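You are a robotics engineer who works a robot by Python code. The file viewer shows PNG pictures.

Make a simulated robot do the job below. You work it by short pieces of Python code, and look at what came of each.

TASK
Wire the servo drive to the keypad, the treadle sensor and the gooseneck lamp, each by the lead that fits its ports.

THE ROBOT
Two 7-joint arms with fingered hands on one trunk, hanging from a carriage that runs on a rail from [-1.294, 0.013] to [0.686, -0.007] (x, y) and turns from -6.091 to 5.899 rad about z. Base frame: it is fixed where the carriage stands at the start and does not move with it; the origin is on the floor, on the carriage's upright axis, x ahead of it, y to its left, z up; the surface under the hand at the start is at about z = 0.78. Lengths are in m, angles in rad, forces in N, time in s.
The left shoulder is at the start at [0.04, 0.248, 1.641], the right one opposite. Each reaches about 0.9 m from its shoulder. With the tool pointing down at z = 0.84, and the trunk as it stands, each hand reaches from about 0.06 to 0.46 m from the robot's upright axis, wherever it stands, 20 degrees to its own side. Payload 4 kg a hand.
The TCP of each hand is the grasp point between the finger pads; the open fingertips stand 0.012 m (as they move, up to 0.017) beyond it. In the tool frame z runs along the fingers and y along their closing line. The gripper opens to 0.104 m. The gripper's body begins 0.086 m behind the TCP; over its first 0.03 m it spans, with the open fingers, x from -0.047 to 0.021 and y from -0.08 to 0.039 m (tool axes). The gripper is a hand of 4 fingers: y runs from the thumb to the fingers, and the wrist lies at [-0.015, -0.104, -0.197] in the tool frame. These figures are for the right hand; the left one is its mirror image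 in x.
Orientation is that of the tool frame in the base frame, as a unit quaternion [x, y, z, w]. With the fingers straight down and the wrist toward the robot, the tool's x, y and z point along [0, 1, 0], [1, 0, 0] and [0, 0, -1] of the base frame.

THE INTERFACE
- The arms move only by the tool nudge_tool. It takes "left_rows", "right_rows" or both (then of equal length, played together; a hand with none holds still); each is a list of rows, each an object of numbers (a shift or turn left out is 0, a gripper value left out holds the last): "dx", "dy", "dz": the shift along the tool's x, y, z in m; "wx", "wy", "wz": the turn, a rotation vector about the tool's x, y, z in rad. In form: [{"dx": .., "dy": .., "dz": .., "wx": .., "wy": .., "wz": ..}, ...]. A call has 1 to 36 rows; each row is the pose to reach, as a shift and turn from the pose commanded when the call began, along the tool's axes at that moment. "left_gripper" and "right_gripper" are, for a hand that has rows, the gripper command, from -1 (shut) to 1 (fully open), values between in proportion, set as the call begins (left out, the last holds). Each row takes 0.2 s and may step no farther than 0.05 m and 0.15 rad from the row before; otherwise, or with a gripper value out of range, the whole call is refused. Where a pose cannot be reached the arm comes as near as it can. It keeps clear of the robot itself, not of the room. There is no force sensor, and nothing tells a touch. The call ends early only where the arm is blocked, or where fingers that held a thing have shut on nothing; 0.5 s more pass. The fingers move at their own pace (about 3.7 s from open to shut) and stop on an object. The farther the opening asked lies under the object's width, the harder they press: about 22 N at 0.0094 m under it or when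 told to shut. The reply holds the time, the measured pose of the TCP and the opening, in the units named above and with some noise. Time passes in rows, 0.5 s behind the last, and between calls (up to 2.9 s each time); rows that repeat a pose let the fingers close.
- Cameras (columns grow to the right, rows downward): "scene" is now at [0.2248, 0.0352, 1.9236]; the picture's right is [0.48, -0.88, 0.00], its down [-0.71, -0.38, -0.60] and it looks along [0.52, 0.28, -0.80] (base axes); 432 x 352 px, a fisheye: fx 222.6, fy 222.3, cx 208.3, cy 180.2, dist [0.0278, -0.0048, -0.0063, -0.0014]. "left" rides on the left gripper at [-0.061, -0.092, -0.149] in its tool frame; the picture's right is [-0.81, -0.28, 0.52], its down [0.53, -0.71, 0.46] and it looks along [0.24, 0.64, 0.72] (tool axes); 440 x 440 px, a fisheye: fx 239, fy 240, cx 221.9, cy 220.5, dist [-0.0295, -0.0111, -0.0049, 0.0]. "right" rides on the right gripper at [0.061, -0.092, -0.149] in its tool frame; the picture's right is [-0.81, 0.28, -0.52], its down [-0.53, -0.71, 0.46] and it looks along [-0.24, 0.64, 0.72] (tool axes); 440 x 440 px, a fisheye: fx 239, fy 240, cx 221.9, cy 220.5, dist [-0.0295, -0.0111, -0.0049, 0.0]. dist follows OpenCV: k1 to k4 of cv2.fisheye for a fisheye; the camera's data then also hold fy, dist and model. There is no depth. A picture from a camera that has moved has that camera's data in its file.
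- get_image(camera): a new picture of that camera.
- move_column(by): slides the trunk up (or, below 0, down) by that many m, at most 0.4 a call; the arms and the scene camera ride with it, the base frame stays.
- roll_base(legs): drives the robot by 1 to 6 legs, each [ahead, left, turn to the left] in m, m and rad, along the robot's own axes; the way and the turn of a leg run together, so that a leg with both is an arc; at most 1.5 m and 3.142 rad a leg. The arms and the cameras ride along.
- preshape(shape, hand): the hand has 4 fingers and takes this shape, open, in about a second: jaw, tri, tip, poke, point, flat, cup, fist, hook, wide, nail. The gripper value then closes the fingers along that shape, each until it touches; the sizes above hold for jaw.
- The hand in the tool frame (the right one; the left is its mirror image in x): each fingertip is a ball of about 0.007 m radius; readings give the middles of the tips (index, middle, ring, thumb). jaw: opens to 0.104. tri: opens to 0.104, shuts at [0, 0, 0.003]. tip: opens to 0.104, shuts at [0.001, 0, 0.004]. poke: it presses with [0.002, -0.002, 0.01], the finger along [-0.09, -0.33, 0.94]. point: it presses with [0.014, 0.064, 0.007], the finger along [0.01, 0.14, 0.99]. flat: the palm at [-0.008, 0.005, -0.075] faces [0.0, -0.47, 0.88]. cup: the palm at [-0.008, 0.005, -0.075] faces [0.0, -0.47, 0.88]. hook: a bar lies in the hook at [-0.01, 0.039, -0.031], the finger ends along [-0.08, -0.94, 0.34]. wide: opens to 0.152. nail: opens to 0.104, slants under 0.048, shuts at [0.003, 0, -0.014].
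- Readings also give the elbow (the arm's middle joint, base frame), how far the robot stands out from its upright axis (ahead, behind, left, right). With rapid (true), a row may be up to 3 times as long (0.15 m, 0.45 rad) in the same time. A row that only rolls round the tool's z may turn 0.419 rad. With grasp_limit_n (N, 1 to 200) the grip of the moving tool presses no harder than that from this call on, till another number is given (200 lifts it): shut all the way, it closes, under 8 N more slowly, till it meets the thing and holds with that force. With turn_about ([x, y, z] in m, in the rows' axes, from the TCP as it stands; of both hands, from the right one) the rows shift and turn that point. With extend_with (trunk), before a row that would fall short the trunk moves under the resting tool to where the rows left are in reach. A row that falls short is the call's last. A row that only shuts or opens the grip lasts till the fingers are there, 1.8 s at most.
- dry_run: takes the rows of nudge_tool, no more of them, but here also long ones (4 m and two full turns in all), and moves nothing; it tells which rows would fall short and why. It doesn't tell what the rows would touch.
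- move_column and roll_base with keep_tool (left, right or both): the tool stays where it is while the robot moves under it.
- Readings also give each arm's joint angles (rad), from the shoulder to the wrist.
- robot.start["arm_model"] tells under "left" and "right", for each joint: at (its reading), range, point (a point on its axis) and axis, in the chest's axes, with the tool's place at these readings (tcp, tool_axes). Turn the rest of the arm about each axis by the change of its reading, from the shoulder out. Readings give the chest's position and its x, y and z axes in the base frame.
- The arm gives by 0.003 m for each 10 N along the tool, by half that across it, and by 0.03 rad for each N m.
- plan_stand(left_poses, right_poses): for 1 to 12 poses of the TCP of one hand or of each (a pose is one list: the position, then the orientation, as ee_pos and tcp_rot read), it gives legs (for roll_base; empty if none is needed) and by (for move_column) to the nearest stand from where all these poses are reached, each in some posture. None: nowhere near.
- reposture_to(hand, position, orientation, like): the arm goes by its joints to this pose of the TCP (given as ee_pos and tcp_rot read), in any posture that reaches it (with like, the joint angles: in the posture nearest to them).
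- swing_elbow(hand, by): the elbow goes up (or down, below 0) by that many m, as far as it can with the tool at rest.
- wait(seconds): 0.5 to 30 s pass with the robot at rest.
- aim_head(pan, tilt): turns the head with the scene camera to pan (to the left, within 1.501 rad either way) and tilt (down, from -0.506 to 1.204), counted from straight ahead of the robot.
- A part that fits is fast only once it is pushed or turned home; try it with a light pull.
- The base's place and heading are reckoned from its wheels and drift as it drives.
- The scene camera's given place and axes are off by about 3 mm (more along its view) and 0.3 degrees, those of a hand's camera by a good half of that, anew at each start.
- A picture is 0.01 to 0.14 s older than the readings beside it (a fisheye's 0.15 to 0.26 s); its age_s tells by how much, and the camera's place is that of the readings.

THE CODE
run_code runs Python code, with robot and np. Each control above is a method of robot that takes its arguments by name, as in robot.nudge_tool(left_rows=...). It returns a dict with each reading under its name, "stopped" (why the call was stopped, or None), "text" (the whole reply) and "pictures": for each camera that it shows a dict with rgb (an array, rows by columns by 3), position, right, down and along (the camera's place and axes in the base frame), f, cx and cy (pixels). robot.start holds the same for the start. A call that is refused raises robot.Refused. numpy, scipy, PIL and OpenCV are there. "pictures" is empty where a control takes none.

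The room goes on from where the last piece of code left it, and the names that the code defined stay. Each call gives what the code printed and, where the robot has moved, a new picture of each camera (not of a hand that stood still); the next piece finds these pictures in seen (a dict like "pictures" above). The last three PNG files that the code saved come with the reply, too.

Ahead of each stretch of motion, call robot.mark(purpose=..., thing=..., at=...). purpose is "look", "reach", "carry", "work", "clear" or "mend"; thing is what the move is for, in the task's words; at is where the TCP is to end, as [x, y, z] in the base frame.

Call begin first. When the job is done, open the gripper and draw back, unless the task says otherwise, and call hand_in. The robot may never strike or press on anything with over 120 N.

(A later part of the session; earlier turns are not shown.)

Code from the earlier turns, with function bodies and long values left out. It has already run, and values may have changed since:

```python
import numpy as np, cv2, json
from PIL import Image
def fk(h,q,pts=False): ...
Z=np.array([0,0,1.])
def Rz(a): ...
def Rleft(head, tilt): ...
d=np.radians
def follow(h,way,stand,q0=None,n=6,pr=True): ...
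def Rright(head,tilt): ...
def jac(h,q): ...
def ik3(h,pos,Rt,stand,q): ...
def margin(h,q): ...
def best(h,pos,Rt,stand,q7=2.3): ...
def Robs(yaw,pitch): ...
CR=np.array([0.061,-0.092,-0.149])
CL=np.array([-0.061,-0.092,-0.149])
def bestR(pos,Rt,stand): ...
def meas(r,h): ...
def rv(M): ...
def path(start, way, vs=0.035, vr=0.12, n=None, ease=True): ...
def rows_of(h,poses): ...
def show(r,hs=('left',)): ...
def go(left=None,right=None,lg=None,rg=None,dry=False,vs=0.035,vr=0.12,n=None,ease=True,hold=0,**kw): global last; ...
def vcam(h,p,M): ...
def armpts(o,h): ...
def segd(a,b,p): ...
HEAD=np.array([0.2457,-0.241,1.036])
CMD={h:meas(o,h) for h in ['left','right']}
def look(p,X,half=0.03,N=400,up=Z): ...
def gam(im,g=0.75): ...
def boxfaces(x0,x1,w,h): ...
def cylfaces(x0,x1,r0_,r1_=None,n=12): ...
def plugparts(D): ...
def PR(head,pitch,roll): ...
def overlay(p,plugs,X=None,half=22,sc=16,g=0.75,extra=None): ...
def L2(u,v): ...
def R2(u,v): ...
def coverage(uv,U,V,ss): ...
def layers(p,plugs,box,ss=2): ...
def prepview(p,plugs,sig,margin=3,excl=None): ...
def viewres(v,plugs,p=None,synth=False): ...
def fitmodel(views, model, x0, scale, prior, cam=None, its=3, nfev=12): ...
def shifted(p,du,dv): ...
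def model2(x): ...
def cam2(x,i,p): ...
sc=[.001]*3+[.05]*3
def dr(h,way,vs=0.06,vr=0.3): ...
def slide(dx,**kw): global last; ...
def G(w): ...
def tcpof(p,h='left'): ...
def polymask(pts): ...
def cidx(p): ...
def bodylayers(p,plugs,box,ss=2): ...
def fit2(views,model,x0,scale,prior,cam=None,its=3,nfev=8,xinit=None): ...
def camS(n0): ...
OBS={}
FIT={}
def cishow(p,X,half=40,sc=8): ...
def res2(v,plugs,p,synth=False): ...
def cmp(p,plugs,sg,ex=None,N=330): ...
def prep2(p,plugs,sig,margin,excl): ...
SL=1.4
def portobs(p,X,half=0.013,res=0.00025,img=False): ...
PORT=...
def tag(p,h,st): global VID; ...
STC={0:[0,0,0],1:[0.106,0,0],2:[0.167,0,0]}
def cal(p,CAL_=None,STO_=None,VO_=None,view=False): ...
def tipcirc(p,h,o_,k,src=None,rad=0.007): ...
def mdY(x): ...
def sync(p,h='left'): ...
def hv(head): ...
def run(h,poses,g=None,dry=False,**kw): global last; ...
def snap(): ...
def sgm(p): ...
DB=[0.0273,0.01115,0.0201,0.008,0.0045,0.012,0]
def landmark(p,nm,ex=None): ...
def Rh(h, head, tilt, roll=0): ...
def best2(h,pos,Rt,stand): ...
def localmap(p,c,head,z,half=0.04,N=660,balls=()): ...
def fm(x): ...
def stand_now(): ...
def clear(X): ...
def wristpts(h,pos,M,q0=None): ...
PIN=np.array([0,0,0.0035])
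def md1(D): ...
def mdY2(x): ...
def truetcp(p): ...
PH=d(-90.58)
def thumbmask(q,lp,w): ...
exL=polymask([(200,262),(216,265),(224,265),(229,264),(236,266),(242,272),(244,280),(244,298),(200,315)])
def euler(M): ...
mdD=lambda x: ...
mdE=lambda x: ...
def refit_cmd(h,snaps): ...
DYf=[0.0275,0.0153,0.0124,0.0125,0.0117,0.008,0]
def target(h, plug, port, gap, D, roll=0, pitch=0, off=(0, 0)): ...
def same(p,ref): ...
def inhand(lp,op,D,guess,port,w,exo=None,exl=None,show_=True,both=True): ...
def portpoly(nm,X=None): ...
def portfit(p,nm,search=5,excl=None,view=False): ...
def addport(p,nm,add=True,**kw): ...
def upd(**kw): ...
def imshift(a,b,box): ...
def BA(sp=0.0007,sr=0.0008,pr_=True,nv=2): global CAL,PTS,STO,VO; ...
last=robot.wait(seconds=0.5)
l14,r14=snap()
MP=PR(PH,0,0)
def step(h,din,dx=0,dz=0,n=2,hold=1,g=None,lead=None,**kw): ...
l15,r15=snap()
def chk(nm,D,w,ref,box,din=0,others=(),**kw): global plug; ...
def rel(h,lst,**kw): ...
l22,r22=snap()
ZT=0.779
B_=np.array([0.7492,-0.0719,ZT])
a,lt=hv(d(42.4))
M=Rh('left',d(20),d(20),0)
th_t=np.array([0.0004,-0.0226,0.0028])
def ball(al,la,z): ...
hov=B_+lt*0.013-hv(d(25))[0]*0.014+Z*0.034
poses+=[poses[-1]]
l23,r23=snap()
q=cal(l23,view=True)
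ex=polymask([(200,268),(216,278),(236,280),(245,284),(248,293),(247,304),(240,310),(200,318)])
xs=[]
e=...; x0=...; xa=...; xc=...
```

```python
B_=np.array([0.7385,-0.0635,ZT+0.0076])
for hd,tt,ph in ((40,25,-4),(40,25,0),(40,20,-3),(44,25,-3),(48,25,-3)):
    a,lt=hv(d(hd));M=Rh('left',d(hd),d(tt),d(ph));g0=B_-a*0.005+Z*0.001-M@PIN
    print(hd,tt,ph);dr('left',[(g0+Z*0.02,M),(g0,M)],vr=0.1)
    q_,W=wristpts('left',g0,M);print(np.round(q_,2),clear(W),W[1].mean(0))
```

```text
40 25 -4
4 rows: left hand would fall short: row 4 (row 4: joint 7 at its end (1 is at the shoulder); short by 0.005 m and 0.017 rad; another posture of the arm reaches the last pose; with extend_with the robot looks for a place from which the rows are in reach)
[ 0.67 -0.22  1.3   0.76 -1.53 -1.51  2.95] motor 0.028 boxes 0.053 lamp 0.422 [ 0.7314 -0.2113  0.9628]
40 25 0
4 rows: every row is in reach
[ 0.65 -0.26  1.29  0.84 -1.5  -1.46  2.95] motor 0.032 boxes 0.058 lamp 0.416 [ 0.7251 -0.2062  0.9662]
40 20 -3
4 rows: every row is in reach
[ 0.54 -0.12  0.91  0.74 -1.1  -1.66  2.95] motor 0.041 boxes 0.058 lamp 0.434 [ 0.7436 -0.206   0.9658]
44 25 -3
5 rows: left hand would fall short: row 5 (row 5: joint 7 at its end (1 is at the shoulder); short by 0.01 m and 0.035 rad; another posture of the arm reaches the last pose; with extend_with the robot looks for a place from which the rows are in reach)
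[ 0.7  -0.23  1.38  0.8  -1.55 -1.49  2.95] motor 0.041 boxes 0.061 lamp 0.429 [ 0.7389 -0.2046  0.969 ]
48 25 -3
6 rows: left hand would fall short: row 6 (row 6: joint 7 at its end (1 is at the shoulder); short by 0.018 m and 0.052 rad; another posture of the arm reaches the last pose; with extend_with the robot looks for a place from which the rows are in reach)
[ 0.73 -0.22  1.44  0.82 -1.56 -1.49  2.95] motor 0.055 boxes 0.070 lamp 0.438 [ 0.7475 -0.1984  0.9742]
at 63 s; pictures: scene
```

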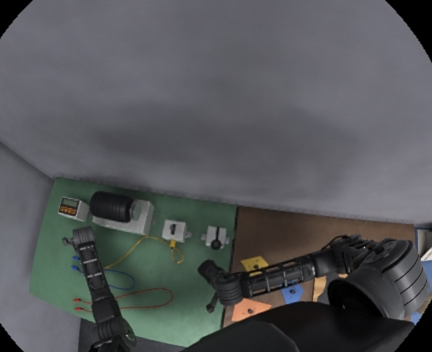

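```python
a,lt=hv(d(39));M=Rh('left',d(37),d(22),d(-2.5));g0=B_-a*0.005+Z*0.0012-M@PIN
poses=path(CMD['left'],[(g0+Z*0.018,M)],n=4)+[(g0+Z*z,M) for z in (0.014,0.007,0.002,0,0)]
robot.mark(purpose="reach",thing="yellow lead's second plug",at=[float(v) for v in g0])
if run('left',poses,dry=True): o=run('left',poses,g=G(0.022));print(o['chest axes'])
l24,r24=snap()
def pregrasp(l,D,x0,lm=('red1','red2'),ex=None,prr=[.005,.005,.0003,.3,.03,.05]):
    for nm in lm: landmark(l,nm)
    if lm: upd(pr_=False)
    q=cal(l,view=True);tp,Mt=truetcp(l);h=l['h']
    x,sd,e=fit2([(q,sgm(l),ex)],md1(D),x0,sc,prr);print(e,x[:3],np.degrees(x[3:]),'tcp-cmd',np.round((tp-CMD[h][0])*1000,1))
    cs=[tipcirc(l,h,last,k) for k in (0,3)]
    for k in (0,3): print('tip',k,np.round((tp+Mt@last[h+'_fingertips'][k]-x[:3])@Rz(x[3])*1000,1))
    Image.fromarray(overlay(q,md1(D)(x),half=40,sc=9,g=0.6,extra=[c[1] for c in cs])).save('a.png');return x
ex7=polymask([(200,250),(213,258),(217,271),(228,273),(240,273),(246,280),(246,298),(200,315)])
x=pregrasp(l24,DYf,list(B_)+[d(40),0,d(90)],ex=ex7)
```

```text
9 every row is in reach
t 65.1 stopped None chest [0.166, -0.0033, 1.4217] base [0.1656, -0.004, -0.982]
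left [ 0.7353 -0.0684  0.7915] err [ 1.6 -0.9  0.5] mm [-0.05 -0.12 -0.07] deg; open 0.0214 q [0.421, -0.052, 0.555, 0.796, -0.801, -1.74, 3.011] elbow [0.4818, -0.0293, 1.1364]
   tips [[-0.0004, 0.0181, 0.0047], [0.0085, -0.0044, -0.0473], [0.0251, -0.0068, -0.0559], [-0.0017, -0.0173, 0.0036]]
[[0.5524, -0.8336, 0.0003], [0.8336, 0.5524, 0.0], [-0.0002, 0.0002, 1.0]]
snap 20 tcp [ 0.7349 -0.0699  0.7927] -cmd [ 1.26 -2.38  1.64] [ 0.12 -0.33 -0.17]
red1 shift [0.27 0.94] [1.5]
red2 shift [0.36 1.  ] [1.5]
rms px 0.059 max 0.21 last views [[1.99, 0.05, -0.44, 0.0, 0.05, 0.02], [-0.31, -0.9, -0.15, 0.02, -0.0, -0.01]]
[6.5] [ 0.7387 -0.0633  0.7866] [38.8684 -0.8652 94.3649] tcp-cmd [ 0.9 -1.9  2.4]
tip 0 [-4.3 16.   3.4]
tip 3 [ -4.8 -19.4   3.4]
at 65 s; pictures: scene, left, a.png
```

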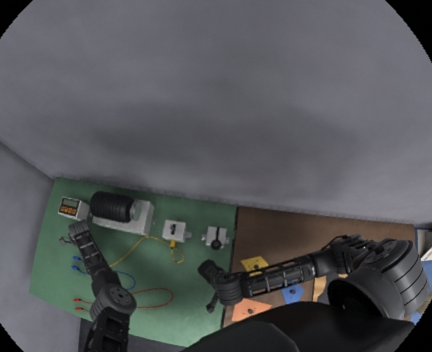

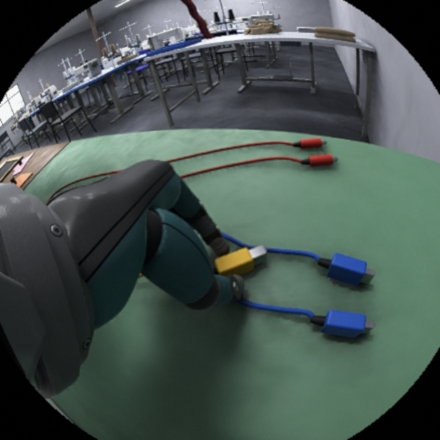

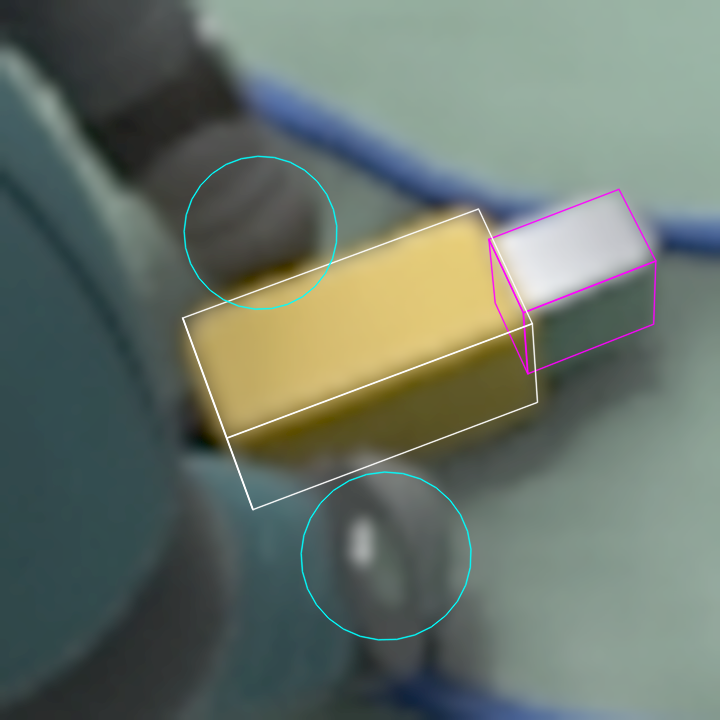

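```python
o=run('left',[(g0+Z*0.0015,M)],g=-1)
robot.mark(purpose="carry",thing="yellow lead's second plug to the drive's TREADLE port",at=[0.641,-0.24,0.826])
o=run('left',path(CMD['left'],[(g0+Z*0.012,M),(g0+Z*0.045-a*0.008,Rh('left',d(25),d(22),d(3)))],n=5))
l25,r25=snap()
tp,Mt=tcpof(l25)
x,sd,e=fit2([(cal(l25),SL,exL)],lambda x:[(tp+Mt@x[:3],Mt@Rh('left',0,d(22),d(90)).T@PR(*x[3:6]),DYf)],[-0.003,0.0008,0.0098,0,0,0],sc,[.003,.0003,.003,.2,.2,.05]);print(e,x[:3]*1000,np.degrees(x[3:]))
INH=(x[:3],Rh('left',0,d(22),d(90)).T@PR(*x[3:6]))
Image.fromarray(overlay(cal(l25),[(tp+Mt@INH[0],Mt@INH[1],DYf)],half=40,sc=9,g=0.6)).save('a.png')
def tcp_for(port,gap,D,inh,roll=0,pitch=0,off=(0,0)):
    Mp=PR(PH,pitch,roll);pp=port-MP[:,0]*(D[0]/2+gap)+np.array([off[0],0,off[1]]);Mt=Mp@inh[1].T;return pp-Mt@inh[0],Mt
T=tcp_for(PORT['drT'],0.0125+0.016,DYf,INH,roll=d(1.5),off=(0,0.004));print(T[0],T[1].T)
Ro=Robs(d(-38),d(15));pR=np.array([0.455,-0.06,1.01])-Ro@CR
LW=[([0.69,-0.085,0.865],Rh('left',d(-25),d(22),d(28))),([0.65,-0.15,0.86],Rh('left',d(-78),d(22),d(72))),(T[0]+[0,0.025,0.012],T[1]),T]
RW=[(CMD['right'][0]+[0.05,0,0.02],Ro),(pR+[-0.04,0,0.02],Ro),(pR+[0,0,0.005],Ro)]
o_=go(left=LW,right=RW,dry=True,vs=0.03,vr=0.12)
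q=last['left_joint angles']
for p,M_ in path(CMD['left'],LW,n=8):
    q,W=wristpts('left',p,M_,q);print(np.round(q,2),clear(W),'| cam',clear([p+M_@CL]))
dr('left',LW+[(T[0]+[0,-0.042,0],T[1])])
```

```text
t 65.9 stopped None chest [0.1661, -0.0033, 1.4216] base [0.1656, -0.004, -0.982]
left [ 0.7365 -0.0673  0.7936] err [2.8 0.2 1.1] mm [-0.12 -0.26 -0.1 ] deg; open 0.0053 q [0.421, -0.051, 0.555, 0.798, -0.801, -1.742, 3.009] elbow [0.4818, -0.0293, 1.1364]
   tips [[-0.0014, 0.0122, 0.005], [0.009, -0.0046, -0.0478], [0.0251, -0.0068, -0.0559], [0.0002, -0.0143, 0.0035]]
t 67.4 stopped None chest [0.166, -0.0016, 1.4192] base [0.1656, -0.004, -0.982]
left [ 0.7281 -0.0743  0.8379] err [ 0.7 -1.7  1.9] mm [ 0.26 -0.2   0.  ] deg; open 0.011 q [0.155, -0.04, 0.272, 1.274, -0.628, -1.854, 2.845] elbow [0.4369, 0.0301, 1.105]
   tips [[-0.0003, 0.0121, 0.0042], [0.0083, -0.0026, -0.0596], [0.0252, -0.0043, -0.0651], [0.0002, -0.0132, 0.0034]]
snap 21 tcp [ 0.7266 -0.0731  0.8372] -cmd [-0.82 -0.48  1.19] [ 0.52 -0.11 -0.02]
[7.1] [-4.7057  0.6877  9.6686] [9.4901 5.0277 3.3614]
[ 0.6431 -0.2125  0.8284] [[-0.2039  0.9746  0.0925]
 [-0.0315  0.088  -0.9956]
 [-0.9785 -0.2059  0.0127]]
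27 rows: left hand would fall short: row 25, 26, 27 (row 25: the arm is stretched; short by 0.004 m and 0.017 rad; the last pose is in reach with the trunk moved by -0.15 m; with extend_with the robot looks for a place from which the rows are in reach)
left fingertips at the last pose, as now bent (base frame): [[0.639, -0.214, 0.817], [0.699, -0.193, 0.83], [0.702, -0.176, 0.834], [0.64, -0.215, 0.841]]
right fingertips at the last pose, as now bent (base frame): [[0.471, -0.146, 0.837], [0.461, -0.159, 0.837], [0.452, -0.173, 0.841], [0.441, -0.13, 0.848]]
[-0.01 -0.04  0.22  1.52 -0.56 -1.77  2.67] motor 0.101 boxes 0.144 lamp 0.346 | cam motor 0.168 boxes 0.194 lamp 0.485
[-0.19 -0.    0.18  1.75 -0.42 -1.63  2.49] motor 0.149 boxes 0.184 lamp 0.329 | cam motor 0.191 boxes 0.219 lamp 0.463
[-0.38  0.08  0.18  1.91 -0.17 -1.37  2.26] motor 0.205 boxes 0.230 lamp 0.340 | cam motor 0.219 boxes 0.245 lamp 0.448
[-0.4   0.21  0.27  1.87  0.35 -1.3   1.85] motor 0.243 boxes 0.263 lamp 0.402 | cam motor 0.227 boxes 0.249 lamp 0.476
[-0.26  0.28  0.3   1.63  0.78 -1.39  1.41] motor 0.236 boxes 0.252 lamp 0.453 | cam motor 0.203 boxes 0.220 lamp 0.503
[-0.01  0.34  0.25  1.26  0.98 -1.58  1.07] motor 0.199 boxes 0.207 lamp 0.495 | cam motor 0.164 boxes 0.173 lamp 0.525
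[ 0.33  0.36  0.12  0.72  0.95 -1.73  0.85] motor 0.154 boxes 0.134 lamp 0.524 | cam motor 0.120 boxes 0.105 lamp 0.542
[ 0.67  0.32  0.    0.18  0.88 -1.6   0.67] motor 0.111 boxes 0.086 lamp 0.516 | cam motor 0.090 boxes 0.045 lamp 0.552
11 rows: left hand would fall short: row 10, 11 (row 10: the arm is stretched; short by 0.014 m and 0.087 rad; the last pose is in reach with the trunk moved by -0.2 m; with extend_with the robot looks for a place from which the rows are in reach)
at 67 s; pictures: scene, left, a.png
```

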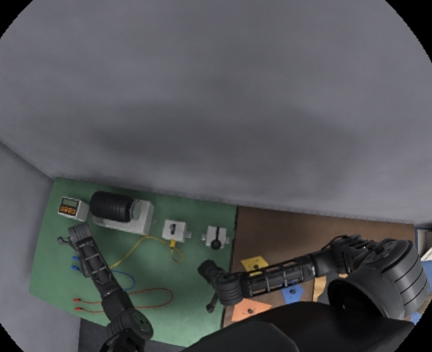

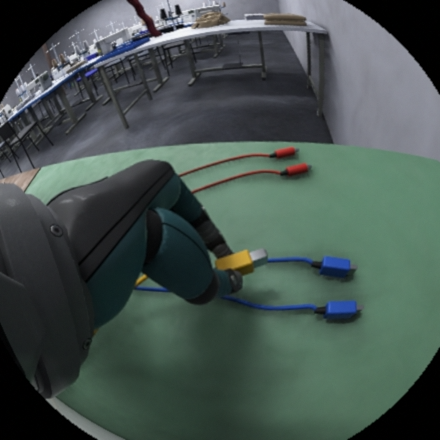

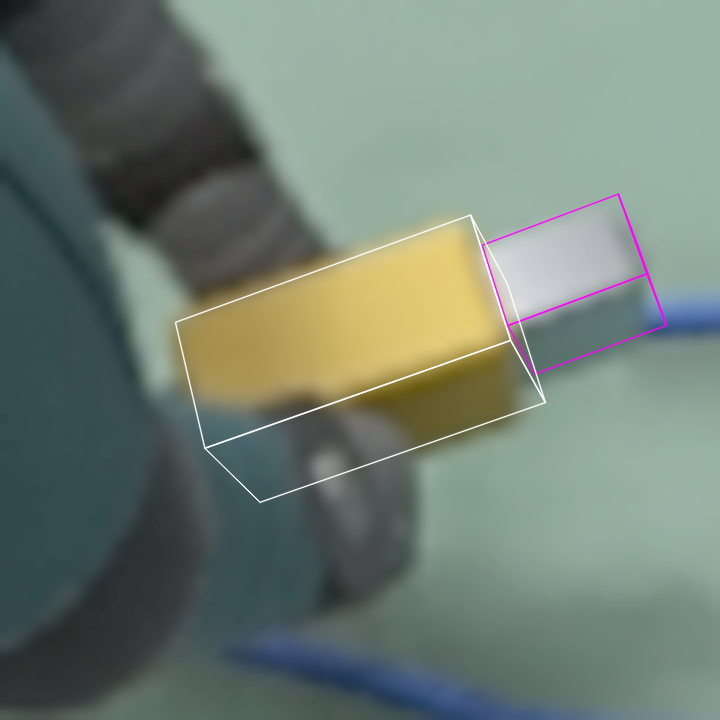

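```python
LW=[([0.69,-0.085,0.865],Rh('left',d(-25),d(22),d(28))),([0.655,-0.14,0.865],Rh('left',d(-70),d(22),d(62)))]
RW=[(CMD['right'][0]+[0,0.02,0.04],Ro)]
o=go(left=LW,right=RW,vs=0.03,vr=0.12)
Pp=armpts(o,'right')
print([round(segd(Pp[3]+[s,0,0],Pp[5]+[s,0,0],HEAD),3) for s in (0,0.05,0.1,0.15,0.21)])
if min(segd(Pp[3]+[s,0,0],Pp[5]+[s,0,0],HEAD) for s in (0,0.1,0.15,0.21))>0.1:
    o=slide(0.21,keep_tool='left');STAND=3;STC[3]=[0.377,0,0]
```

```text
t 71.6 stopped None chest [0.1663, -0.0006, 1.4207] base [0.1656, -0.004, -0.982]
left [ 0.6539 -0.1404  0.8647] err [-1.1 -0.4 -0.3] mm [ 0.21  0.26 -0.35] deg; open 0.0116 q [-0.283, 0.522, 0.098, 1.585, 1.04, -1.211, 1.407] elbow [0.5064, 0.2363, 1.144]
   tips [[-0.0003, 0.0121, 0.0042], [0.0083, -0.0026, -0.0596], [0.0252, -0.0043, -0.0651], [-0.0014, -0.0132, 0.0024]]
right [ 0.2404 -0.1201  0.8753] err [-1.7 -1.1 -2. ] mm [0.08 0.01 0.04] deg; open 0.0207 q [-0.063, 0.501, -1.346, 2.082, -0.29, -1.391, 1.079] elbow [-0.1326, -0.2332, 1.1231]
   tips [[0.0056, 0.0174, 0.0046], [-0.01, 0.017, 0.0036], [-0.0269, 0.0181, 0.0], [-0.0002, -0.018, 0.0034]]
["left joints allow a turn about the tool's z of: [2.269, -1.745]", "right joints allow a turn about the tool's z of: [1.396, -4.712]"]
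[np.float64(0.161), np.float64(0.145), np.float64(0.13), np.float64(0.116), np.float64(0.102)]
t 76.5 stopped None chest [0.3714, -0.0036, 1.4201] base [0.373, -0.0043, -0.983]
left [ 0.6505 -0.1382  0.8652] err [0. 0. 0.] mm [0. 0. 0.] deg; open 0.0116 q [-0.641, 0.298, -0.079, 2.004, 0.648, -1.07, 1.663] elbow [0.5879, 0.2907, 1.1534]
   tips [[-0.0003, 0.0121, 0.0042], [0.0083, -0.0026, -0.0596], [0.0252, -0.0043, -0.0651], [-0.0014, -0.0132, 0.0024]]
right [ 0.4466 -0.1222  0.8762] err [0. 0. 0.] mm [0. 0. 0.] deg; open 0.0207 q [-0.063, 0.501, -1.346, 2.08, -0.29, -1.391, 1.079] elbow [0.0713, -0.2358, 1.1213]
   tips [[0.0056, 0.0174, 0.0046], [-0.01, 0.017, 0.0036], [-0.0269, 0.0181, 0.0], [-0.0002, -0.018, 0.0034]]
head pan, tilt: [-0.45, 1.197]
at 77 s; pictures: scene, right, left
```

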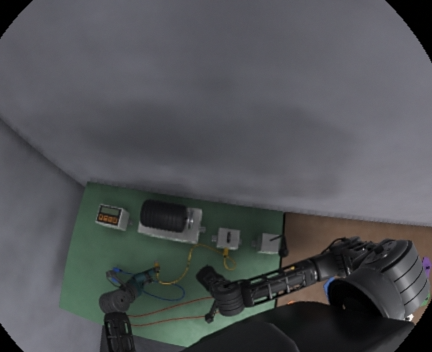

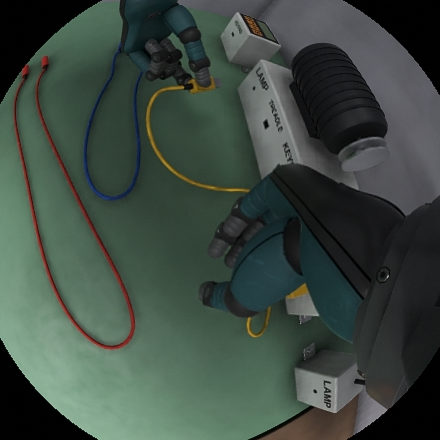

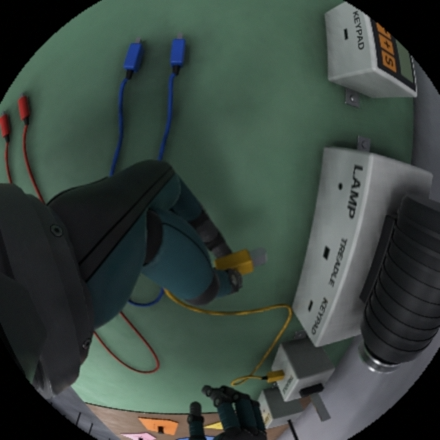

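```python
l26,r26=snap()
for n in ('kp','drL','drT','drK'): addport(l26,n)
for n in ('kp','drL','drT','lamp'): addport(r26,n,search=4)
for nm in ('red2',): landmark(l26,nm);landmark(r26,nm)
upd()
tp,Mt=truetcp(l26);INH=(np.array([-0.003,0.0008,0.0098]),Rh('left',0,d(22),d(88)).T)
plug=inhand(l26,r26,DYf,(tp+Mt@INH[0],Mt@INH[1]),PORT['drT'],0.0124)
INH=(Mt.T@(plug[0]-tp),Mt.T@plug[1])
refit_cmd('left',[l26]);refit_cmd('right',[r26])
T=tcp_for(PORT['drT'],0.0125+0.007,DYf,INH,roll=d(1.5));print(T[0],T[1].T)
dr('left',[T,(T[0]+[0,-0.03,0],T[1])])
```

```text
snap 22 tcp [ 0.6495 -0.1381  0.8636] -cmd [-0.96  0.1  -1.57] [ 0.07 -0.06  0.09]
kp left [345.55  33.58] shift [-0.85  1.29] contrast,res [125.5   6.1]
drL left [339.95 185.97] shift [-1.13  1.01] contrast,res [113.6   2.9]
drT left [325.92 252.48] shift [-1.19  0.51] contrast,res [125.3   4.6]
drK left [309.97 305.47] shift [-0.51 -0.99] contrast,res [114.    4.4]
kp right [232.37  33.88] shift [-0.45 -0.03] contrast,res [124.4   4.2]
drL right [253.64  87.84] shift [-0.43 -0.05] contrast,res [105.6   5.3]
drT right [265.58 123.78] shift [-0.62  0.17] contrast,res [118.4   6.5]
lamp right [314.66 390.92] shift [-0.74  0.34] contrast,res [146.3   6.3]
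red2 shift [0.96 1.17] [1.4]
red2 shift [-0.47  0.26] [1.3]
rms px 0.060 max 0.23 last views [[-0.18, 0.14, -1.17, 0.0, -0.01, 0.0], [0.4, 0.18, 0.04, -0.02, 0.0, -0.0]]
left [-0.4   0.83  0.52  0.01  0.1   0.01] sd [0.41 0.41 0.54 0.08 0.07 0.07]
right [ 1.3  -0.19  3.2  -0.02 -0.04  0.01] sd [0.43 0.58 0.55 0.08 0.06 0.06]
kp [ 0.8837 -0.2628  0.8235] [1. 1. 1.]
drL [ 0.7085 -0.2613  0.8232] [0.6 0.7 0.7]
drT [ 0.6332 -0.2605  0.8235] [0.7 0.7 0.7]
trd [ 0.4023 -0.2581  0.8233] [0.8 0.7 0.6]
lamp [ 0.2421 -0.2562  0.8237] [1.1 0.9 0.8]
drK [ 0.5577 -0.2596  0.8234] [0.7 0.7 0.7]
front(in,+x,up) [-102.48   18.12   38.54] tip [-90.97  22.99  38.61] yaw,pitch,roll [22.9  0.3 23.5]
front(in,+x,up) [-102.34   17.72   38.15] tip [-90.73  22.36  38.08] yaw,pitch,roll [21.8 -0.3 18.8]
[4.9, 5.0, 3.5, 3.8] in tool [-3.7  0.1  7.9] [-0.938  0.009  0.347] [-0.05  -0.993 -0.108]
cmd frame [ 0.0336 -0.0285  0.0471] resid [[0.0, 0.0, 0.0]]
cmd frame [-0.0154  0.0125 -0.018 ] resid [[0.0, 0.0, 0.0]]
[ 0.6397 -0.2211  0.8244] [[-0.3331  0.9411 -0.0587]
 [ 0.1447 -0.0106 -0.9894]
 [-0.9317 -0.338  -0.1326]]
3 rows: every row is in reach
at 77 s; pictures: scene, a.png
```

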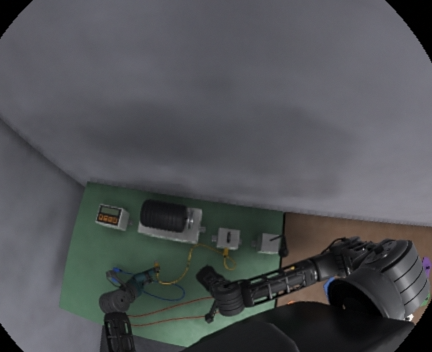

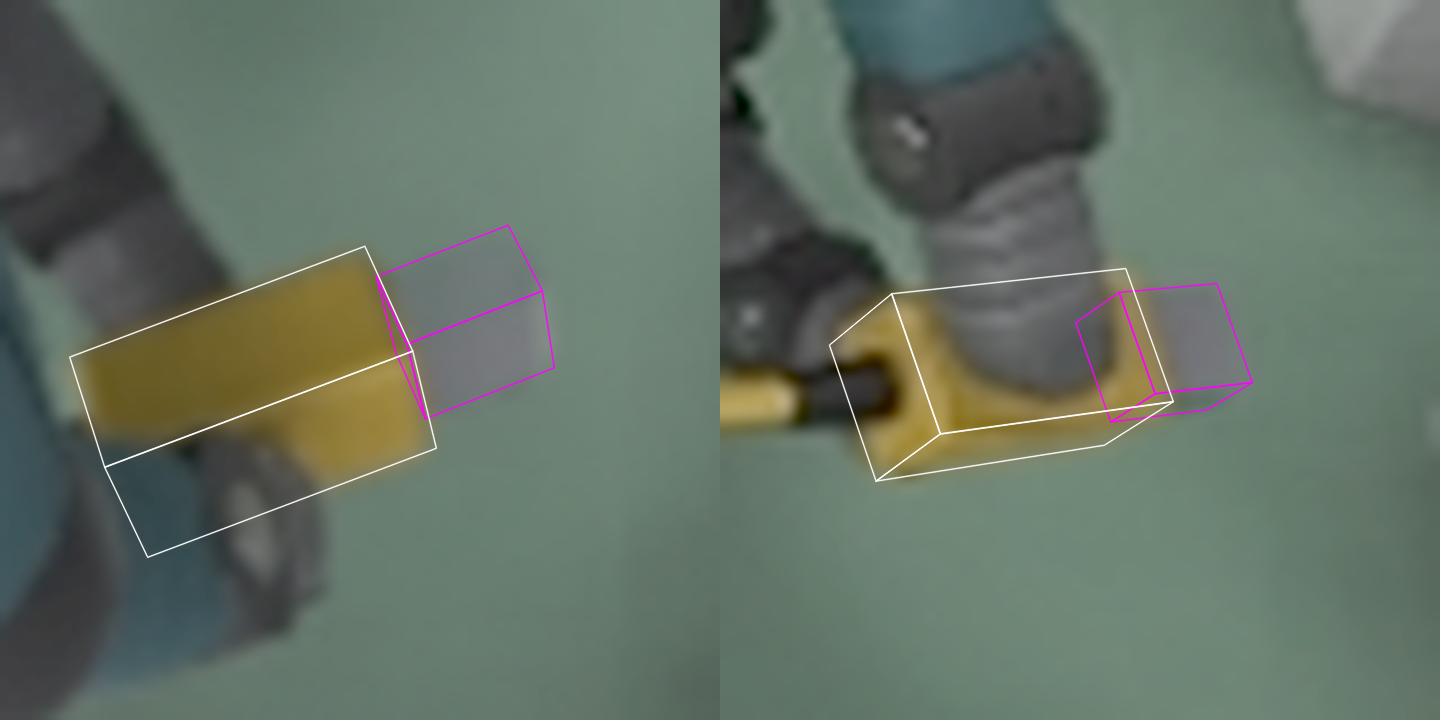

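```python
INH=(INH[0],Rh('left',0,d(21),d(85.5)).T)
T=tcp_for(PORT['drT'],0.0125+0.006,DYf,INH,roll=d(1.0))
o=go(left=[(T[0]+[0,0.022,0.008],T[1]),T],vs=0.02,vr=0.1,hold=2)
l27,r27=snap();print(o['chest axes'])
addport(l27,'drT',search=3);addport(l27,'drL',search=4)
BOXD=(275,70,330,150)
def carryport(nm,ref,r_,box):
    uv=[u for p,u in OBS[nm] if p is ref][0];sh=imshift(ref,r_,box);OBS[nm].append((r_,uv+sh[0]));print('view shift',sh)
carryport('drT',r26,r27,(280,100,385,170))
upd(pr_=False)
tp,Mt=truetcp(l27)
plug=inhand(l27,r27,DYf,(tp+Mt@INH[0],Mt@INH[1]),PORT['drT'],0.0124);print((tp-CMD['left'][0])@MP*1000)
```

```text
t 78.8 stopped None chest [0.3715, -0.0037, 1.4201] base [0.373, -0.0043, -0.983]
left [ 0.6403 -0.2239  0.8245] err [ 0.6 -1.9  0.4] mm [ 0.07 -0.03 -0.18] deg; open 0.0119 q [-0.075, 0.279, -0.239, 1.316, 1.134, -1.346, 1.21] elbow [0.6717, 0.1432, 1.1043]
   tips [[-0.0003, 0.0121, 0.0042], [0.0083, -0.0026, -0.0596], [0.0252, -0.0043, -0.0651], [-0.0014, -0.0132, 0.0024]]
["left joints allow a turn about the tool's z of: [1.745, -1.222]"]
snap 23 tcp [ 0.6401 -0.2243  0.8245] -cmd [ 0.45 -2.3   0.41] [0.01 0.01 0.08]
[[0.5562, -0.831, 0.0], [0.831, 0.5562, 0.0001], [0.0, 0.0, 1.0]]
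drT left [269.61 253.09] shift [0.82 0.74] contrast,res [50.4  7.9]
drL left [259.77 177.14] shift [0.8  1.58] contrast,res [78.3  3.5]
view shift (array([0.2332, 0.1609], dtype=float32), 0.9968027354033643)
rms px 0.060 max 0.24 last views [[-0.46, -0.41, -0.1, 0.0, -0.01, 0.01], [0.12, 0.04, -0.01, -0.0, 0.0, 0.0]]
front(in,+x,up) [-16.76   1.     0.37] tip [-4.26  1.07  0.68] yaw,pitch,roll [0.4 1.4 2.7]
front(in,+x,up) [-16.9    0.57  -0.26] tip [-4.4   0.61 -0.42] yaw,pitch,roll [ 0.2 -0.7  3.7]
[4.5, 4.2, 4.0, 4.2] in tool [-3.4 -0.1  8.1] [-0.935 -0.006  0.354] [-0.009 -0.999 -0.039]
[1.9596 0.937  0.0746]
at 79 s; pictures: scene, left, a.png
```

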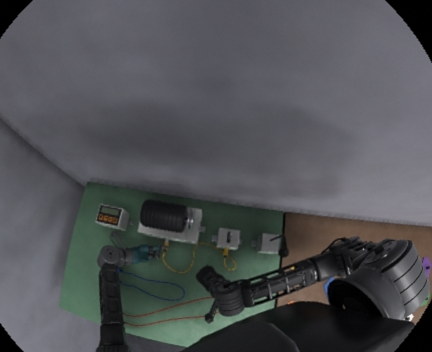

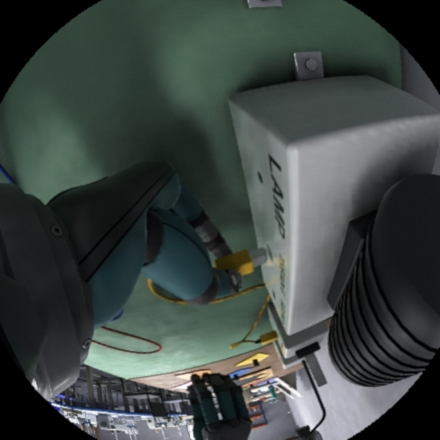

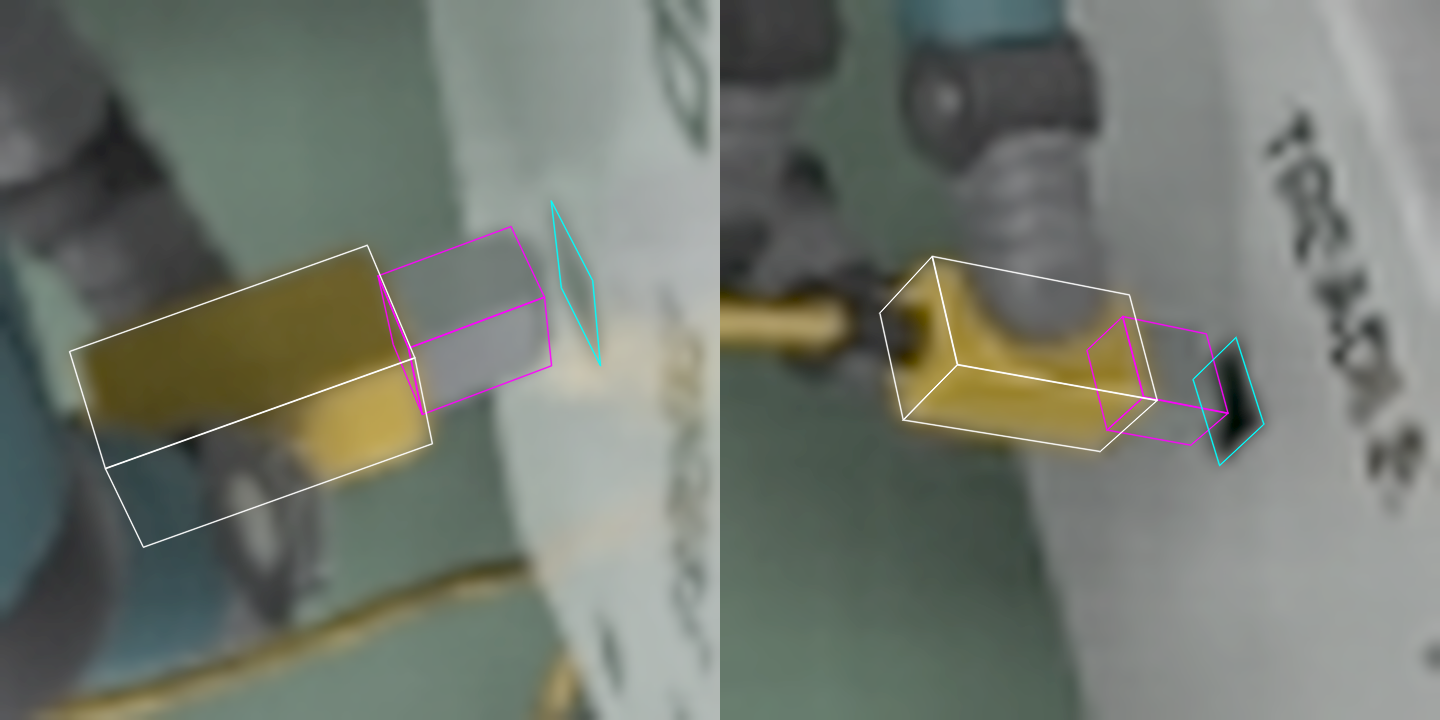

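```python
def turn_plug(h,plug,dy=0,dp=0,dr_=0,D=None):
    # new command: turn about the plug's nose tip
    Rw=MP@PR(d(dy),d(dp),d(dr_))@MP.T;c=plug[0]+plug[1][:,0]*(D[0]/2+D[3]);return c+Rw@(CMD[h][0]-c),Rw@CMD[h][1]
def relT(h,T,lst,**kw):
    o_=run(h,[(T[0]+MP@np.array(a,float)/1000,T[1]) for a in lst],**kw);print('   chest',o_['chest axes']);return o_
robot.mark(purpose="work",thing="yellow lead's plug into the drive's TREADLE port",at=[0.639,-0.241,0.825])
T=turn_plug('left',plug,dr_=-1.5,D=DYf)
o=relT('left',T,[(1.5,-0.8,0),(3.5,-0.8,0),(6,-0.8,0.2),(8.5,-1.3,1.2),(11,-2,2),(14,-2.8,2.4),(17,-3.5,2.6),(20,-4,2.6),(22.5,-4.3,2.6),(24.5,-4.5,2.6),(24.5,-4.5,2.6)])
l28,r28=chk('drT',DYf,0.0124,r26,(285,100,385,170),din=15,others=['drL'])
```

```text
t 81.0 stopped None chest [0.371, -0.001, 1.4211] base [0.3731, -0.0043, -0.983]
left [ 0.6375 -0.2394  0.8246] err [ 2.6  7.1 -2. ] mm [ 0.51 -0.17 -0.28] deg; open 0.0099 q [-0.024, 0.25, -0.253, 1.257, 1.136, -1.358, 1.213] elbow [0.6714, 0.1222, 1.1042]
   tips [[-0.0009, 0.0121, 0.004], [0.0083, -0.0026, -0.0596], [0.0252, -0.0043, -0.0651], [0.0008, -0.0107, 0.002]]
   chest [[0.5564, -0.8309, -0.0016], [0.8309, 0.5564, 0.0013], [-0.0002, -0.0021, 1.0]]
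snap 24 tcp [ 0.6364 -0.2393  0.8235] -cmd [ 1.54  7.18 -3.13] [ 0.53 -0.18 -0.25]
drL left [237.68 181.99] shift [ 3.16 -0.47] contrast,res [64.7  2.3]
rms px 0.060 max 0.24 last views [[-1.34, 0.09, 0.11, -0.0, -0.01, -0.0], [0.61, 0.01, -0.12, 0.0, 0.02, 0.01]]
front(in,+x,up) [-4.95 -0.1  -0.18] tip [7.49 0.79 0.57] yaw,pitch,roll [4.1 3.4 1. ]
front(in,+x,up) [-6.6  -0.02 -0.62] tip [5.84 0.68 0.32] yaw,pitch,roll [3.2 4.3 3.8]
[3.6, 4.5, 4.8, 4.5] in tool [-1.7  0.5  5.3] [-0.955 -0.072  0.288] [ 0.06  -0.997 -0.051]
tcp-cmd [-8.5  1.6 -3.5]
at 81 s; pictures: scene, left, a.png
```

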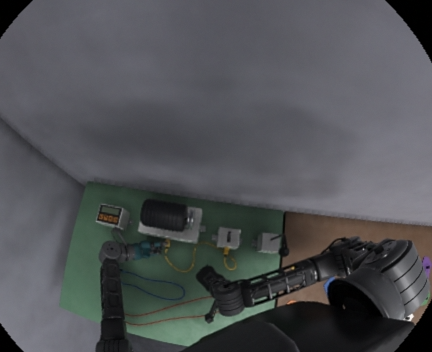

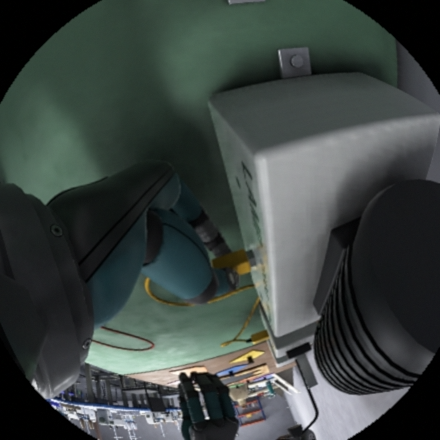

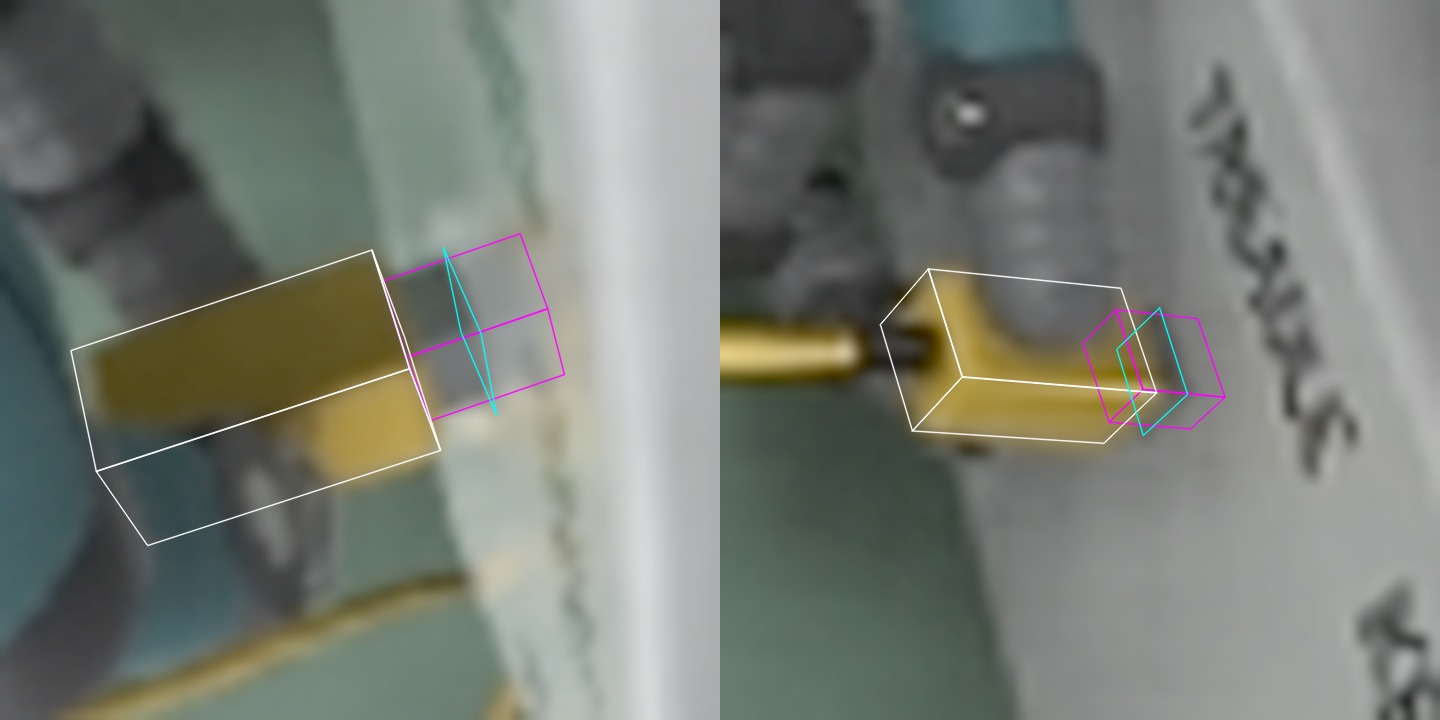

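```python
o=rel('left',[(0.3,1.0,1.0),(0.8,1.8,2.0),(1.5,1.6,2.4),(1.5,1.6,2.4)])
l29,r29=chk('drT',DYf,0.0124,r26,(285,100,385,170),din=3,others=['drL'])
```

```text
t 82.1 stopped None chest [0.3715, -0.002, 1.4214] base [0.373, -0.0043, -0.983]
left [ 0.6376 -0.2416  0.8267] err [ 1.1  6.4 -2.3] mm [ 0.39 -0.19 -0.17] deg; open 0.0098 q [-0.019, 0.25, -0.253, 1.258, 1.134, -1.36, 1.216] elbow [0.6697, 0.1252, 1.1042]
   tips [[-0.0009, 0.0121, 0.004], [0.0083, -0.0026, -0.0596], [0.0252, -0.0043, -0.0651], [0.0003, -0.0112, 0.0025]]
   chest [[0.5562, -0.8311, -0.0011], [0.8311, 0.5562, 0.0008], [-0.0001, -0.0014, 1.0]]
snap 25 tcp [ 0.6368 -0.241   0.826 ] -cmd [ 0.35  6.98 -2.97] [ 0.43 -0.12 -0.3 ]
drL left [225.57 186.44] shift [-5.41  5.2 ] contrast,res [86.   4.5]
rms px 0.060 max 0.24 last views [[2.26, -2.03, -0.33, 0.02, 0.02, 0.0], [-0.1, 0.55, 0.26, -0.02, -0.0, 0.0]]
front(in,+x,up) [0.83 1.97 1.44] tip [13.22  3.12  2.64] yaw,pitch,roll [5.3 5.5 1.7]
front(in,+x,up) [0.53 1.77 0.78] tip [12.93  2.06  2.3 ] yaw,pitch,roll [1.3 7.  5.5]
[4.8, 8.1, 4.8, 4.4] in tool [-1.8  1.4  4.5] [-0.951 -0.111  0.289] [ 0.103 -0.994 -0.043]
tcp-cmd [-4.1  1.4 -3.6]
at 82 s; pictures: scene, left, a.png
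```

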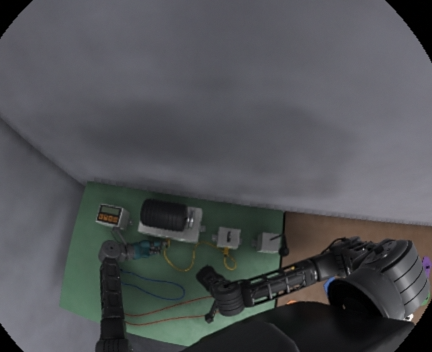

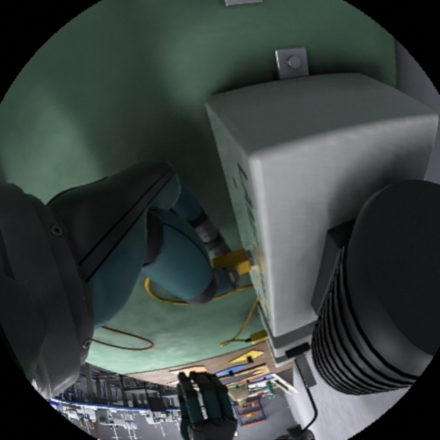

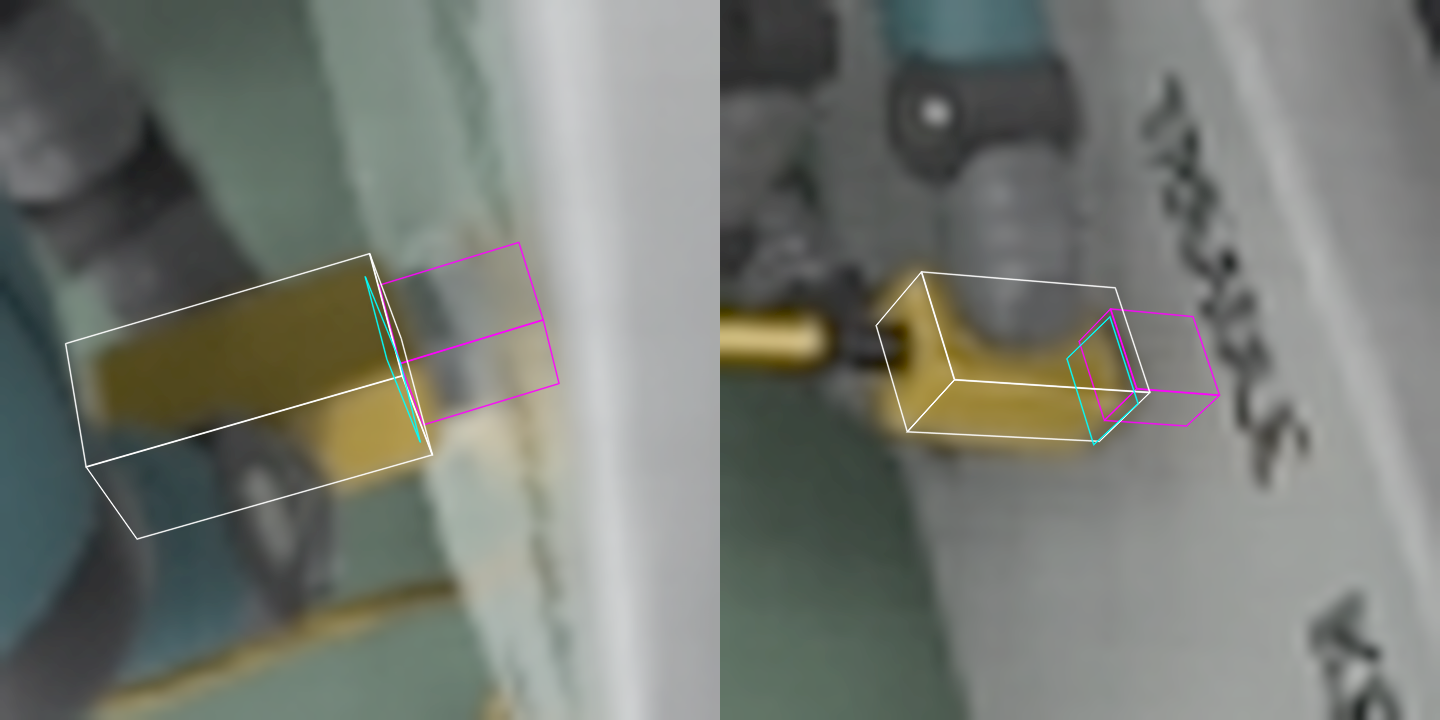

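```python
OBS['drL'].pop()
o=rel('left',[(2,0,0.5),(4,-0.2,0.8),(6,-0.4,1.0),(6,-0.4,1.0)])
l30,r30=chk('drT',DYf,0.0124,r26,(285,100,385,170),din=0,others=[])
Image.fromarray(np.hstack([overlay(cal(p),[],PORT['drT']+[0,0.008,0],half=25,sc=9,g=0.6) for p in (l28,l29,l30)])).save('b.png')
```

```text
t 82.9 stopped None chest [0.3707, -0.001, 1.4209] base [0.3731, -0.0043, -0.983]
left [ 0.638  -0.2436  0.8263] err [ 2.  10.4 -3.7] mm [ 0.76 -0.24 -0.29] deg; open 0.0094 q [-0.009, 0.246, -0.257, 1.251, 1.131, -1.363, 1.222] elbow [0.6729, 0.1193, 1.1058]
   tips [[-0.0009, 0.0121, 0.004], [0.0083, -0.0026, -0.0596], [0.0252, -0.0043, -0.0651], [0.0017, -0.0104, 0.0014]]
   chest [[0.5564, -0.8309, -0.0019], [0.8309, 0.5564, 0.0016], [-0.0003, -0.0025, 1.0]]
snap 26 tcp [ 0.6385 -0.2431  0.8266] -cmd [ 2.44 10.84 -3.35] [ 0.65 -0.09 -0.26]
rms px 0.060 max 0.24 last views [[0.06, 0.5, 0.2, -0.01, 0.0, 0.0], [0.13, 0.55, 0.21, -0.02, 0.0, 0.0]]
front(in,+x,up) [ 2.78 -0.35  1.22] tip [15.27 -0.6   1.65] yaw,pitch,roll [-1.2  2.   0.7]
front(in,+x,up) [ 1.63 -0.29  0.09] tip [14.12 -0.63  0.3 ] yaw,pitch,roll [-1.5  0.9  5.1]
[6.3, 7.2, 4.8, 4.1] in tool [-4.   2.1  7. ] [-0.927 -0.038  0.373] [ 0.028 -0.999 -0.033]
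tcp-cmd [-10.9   2.3  -3.4]
at 83 s; pictures: scene, left, a.png, b.png
```

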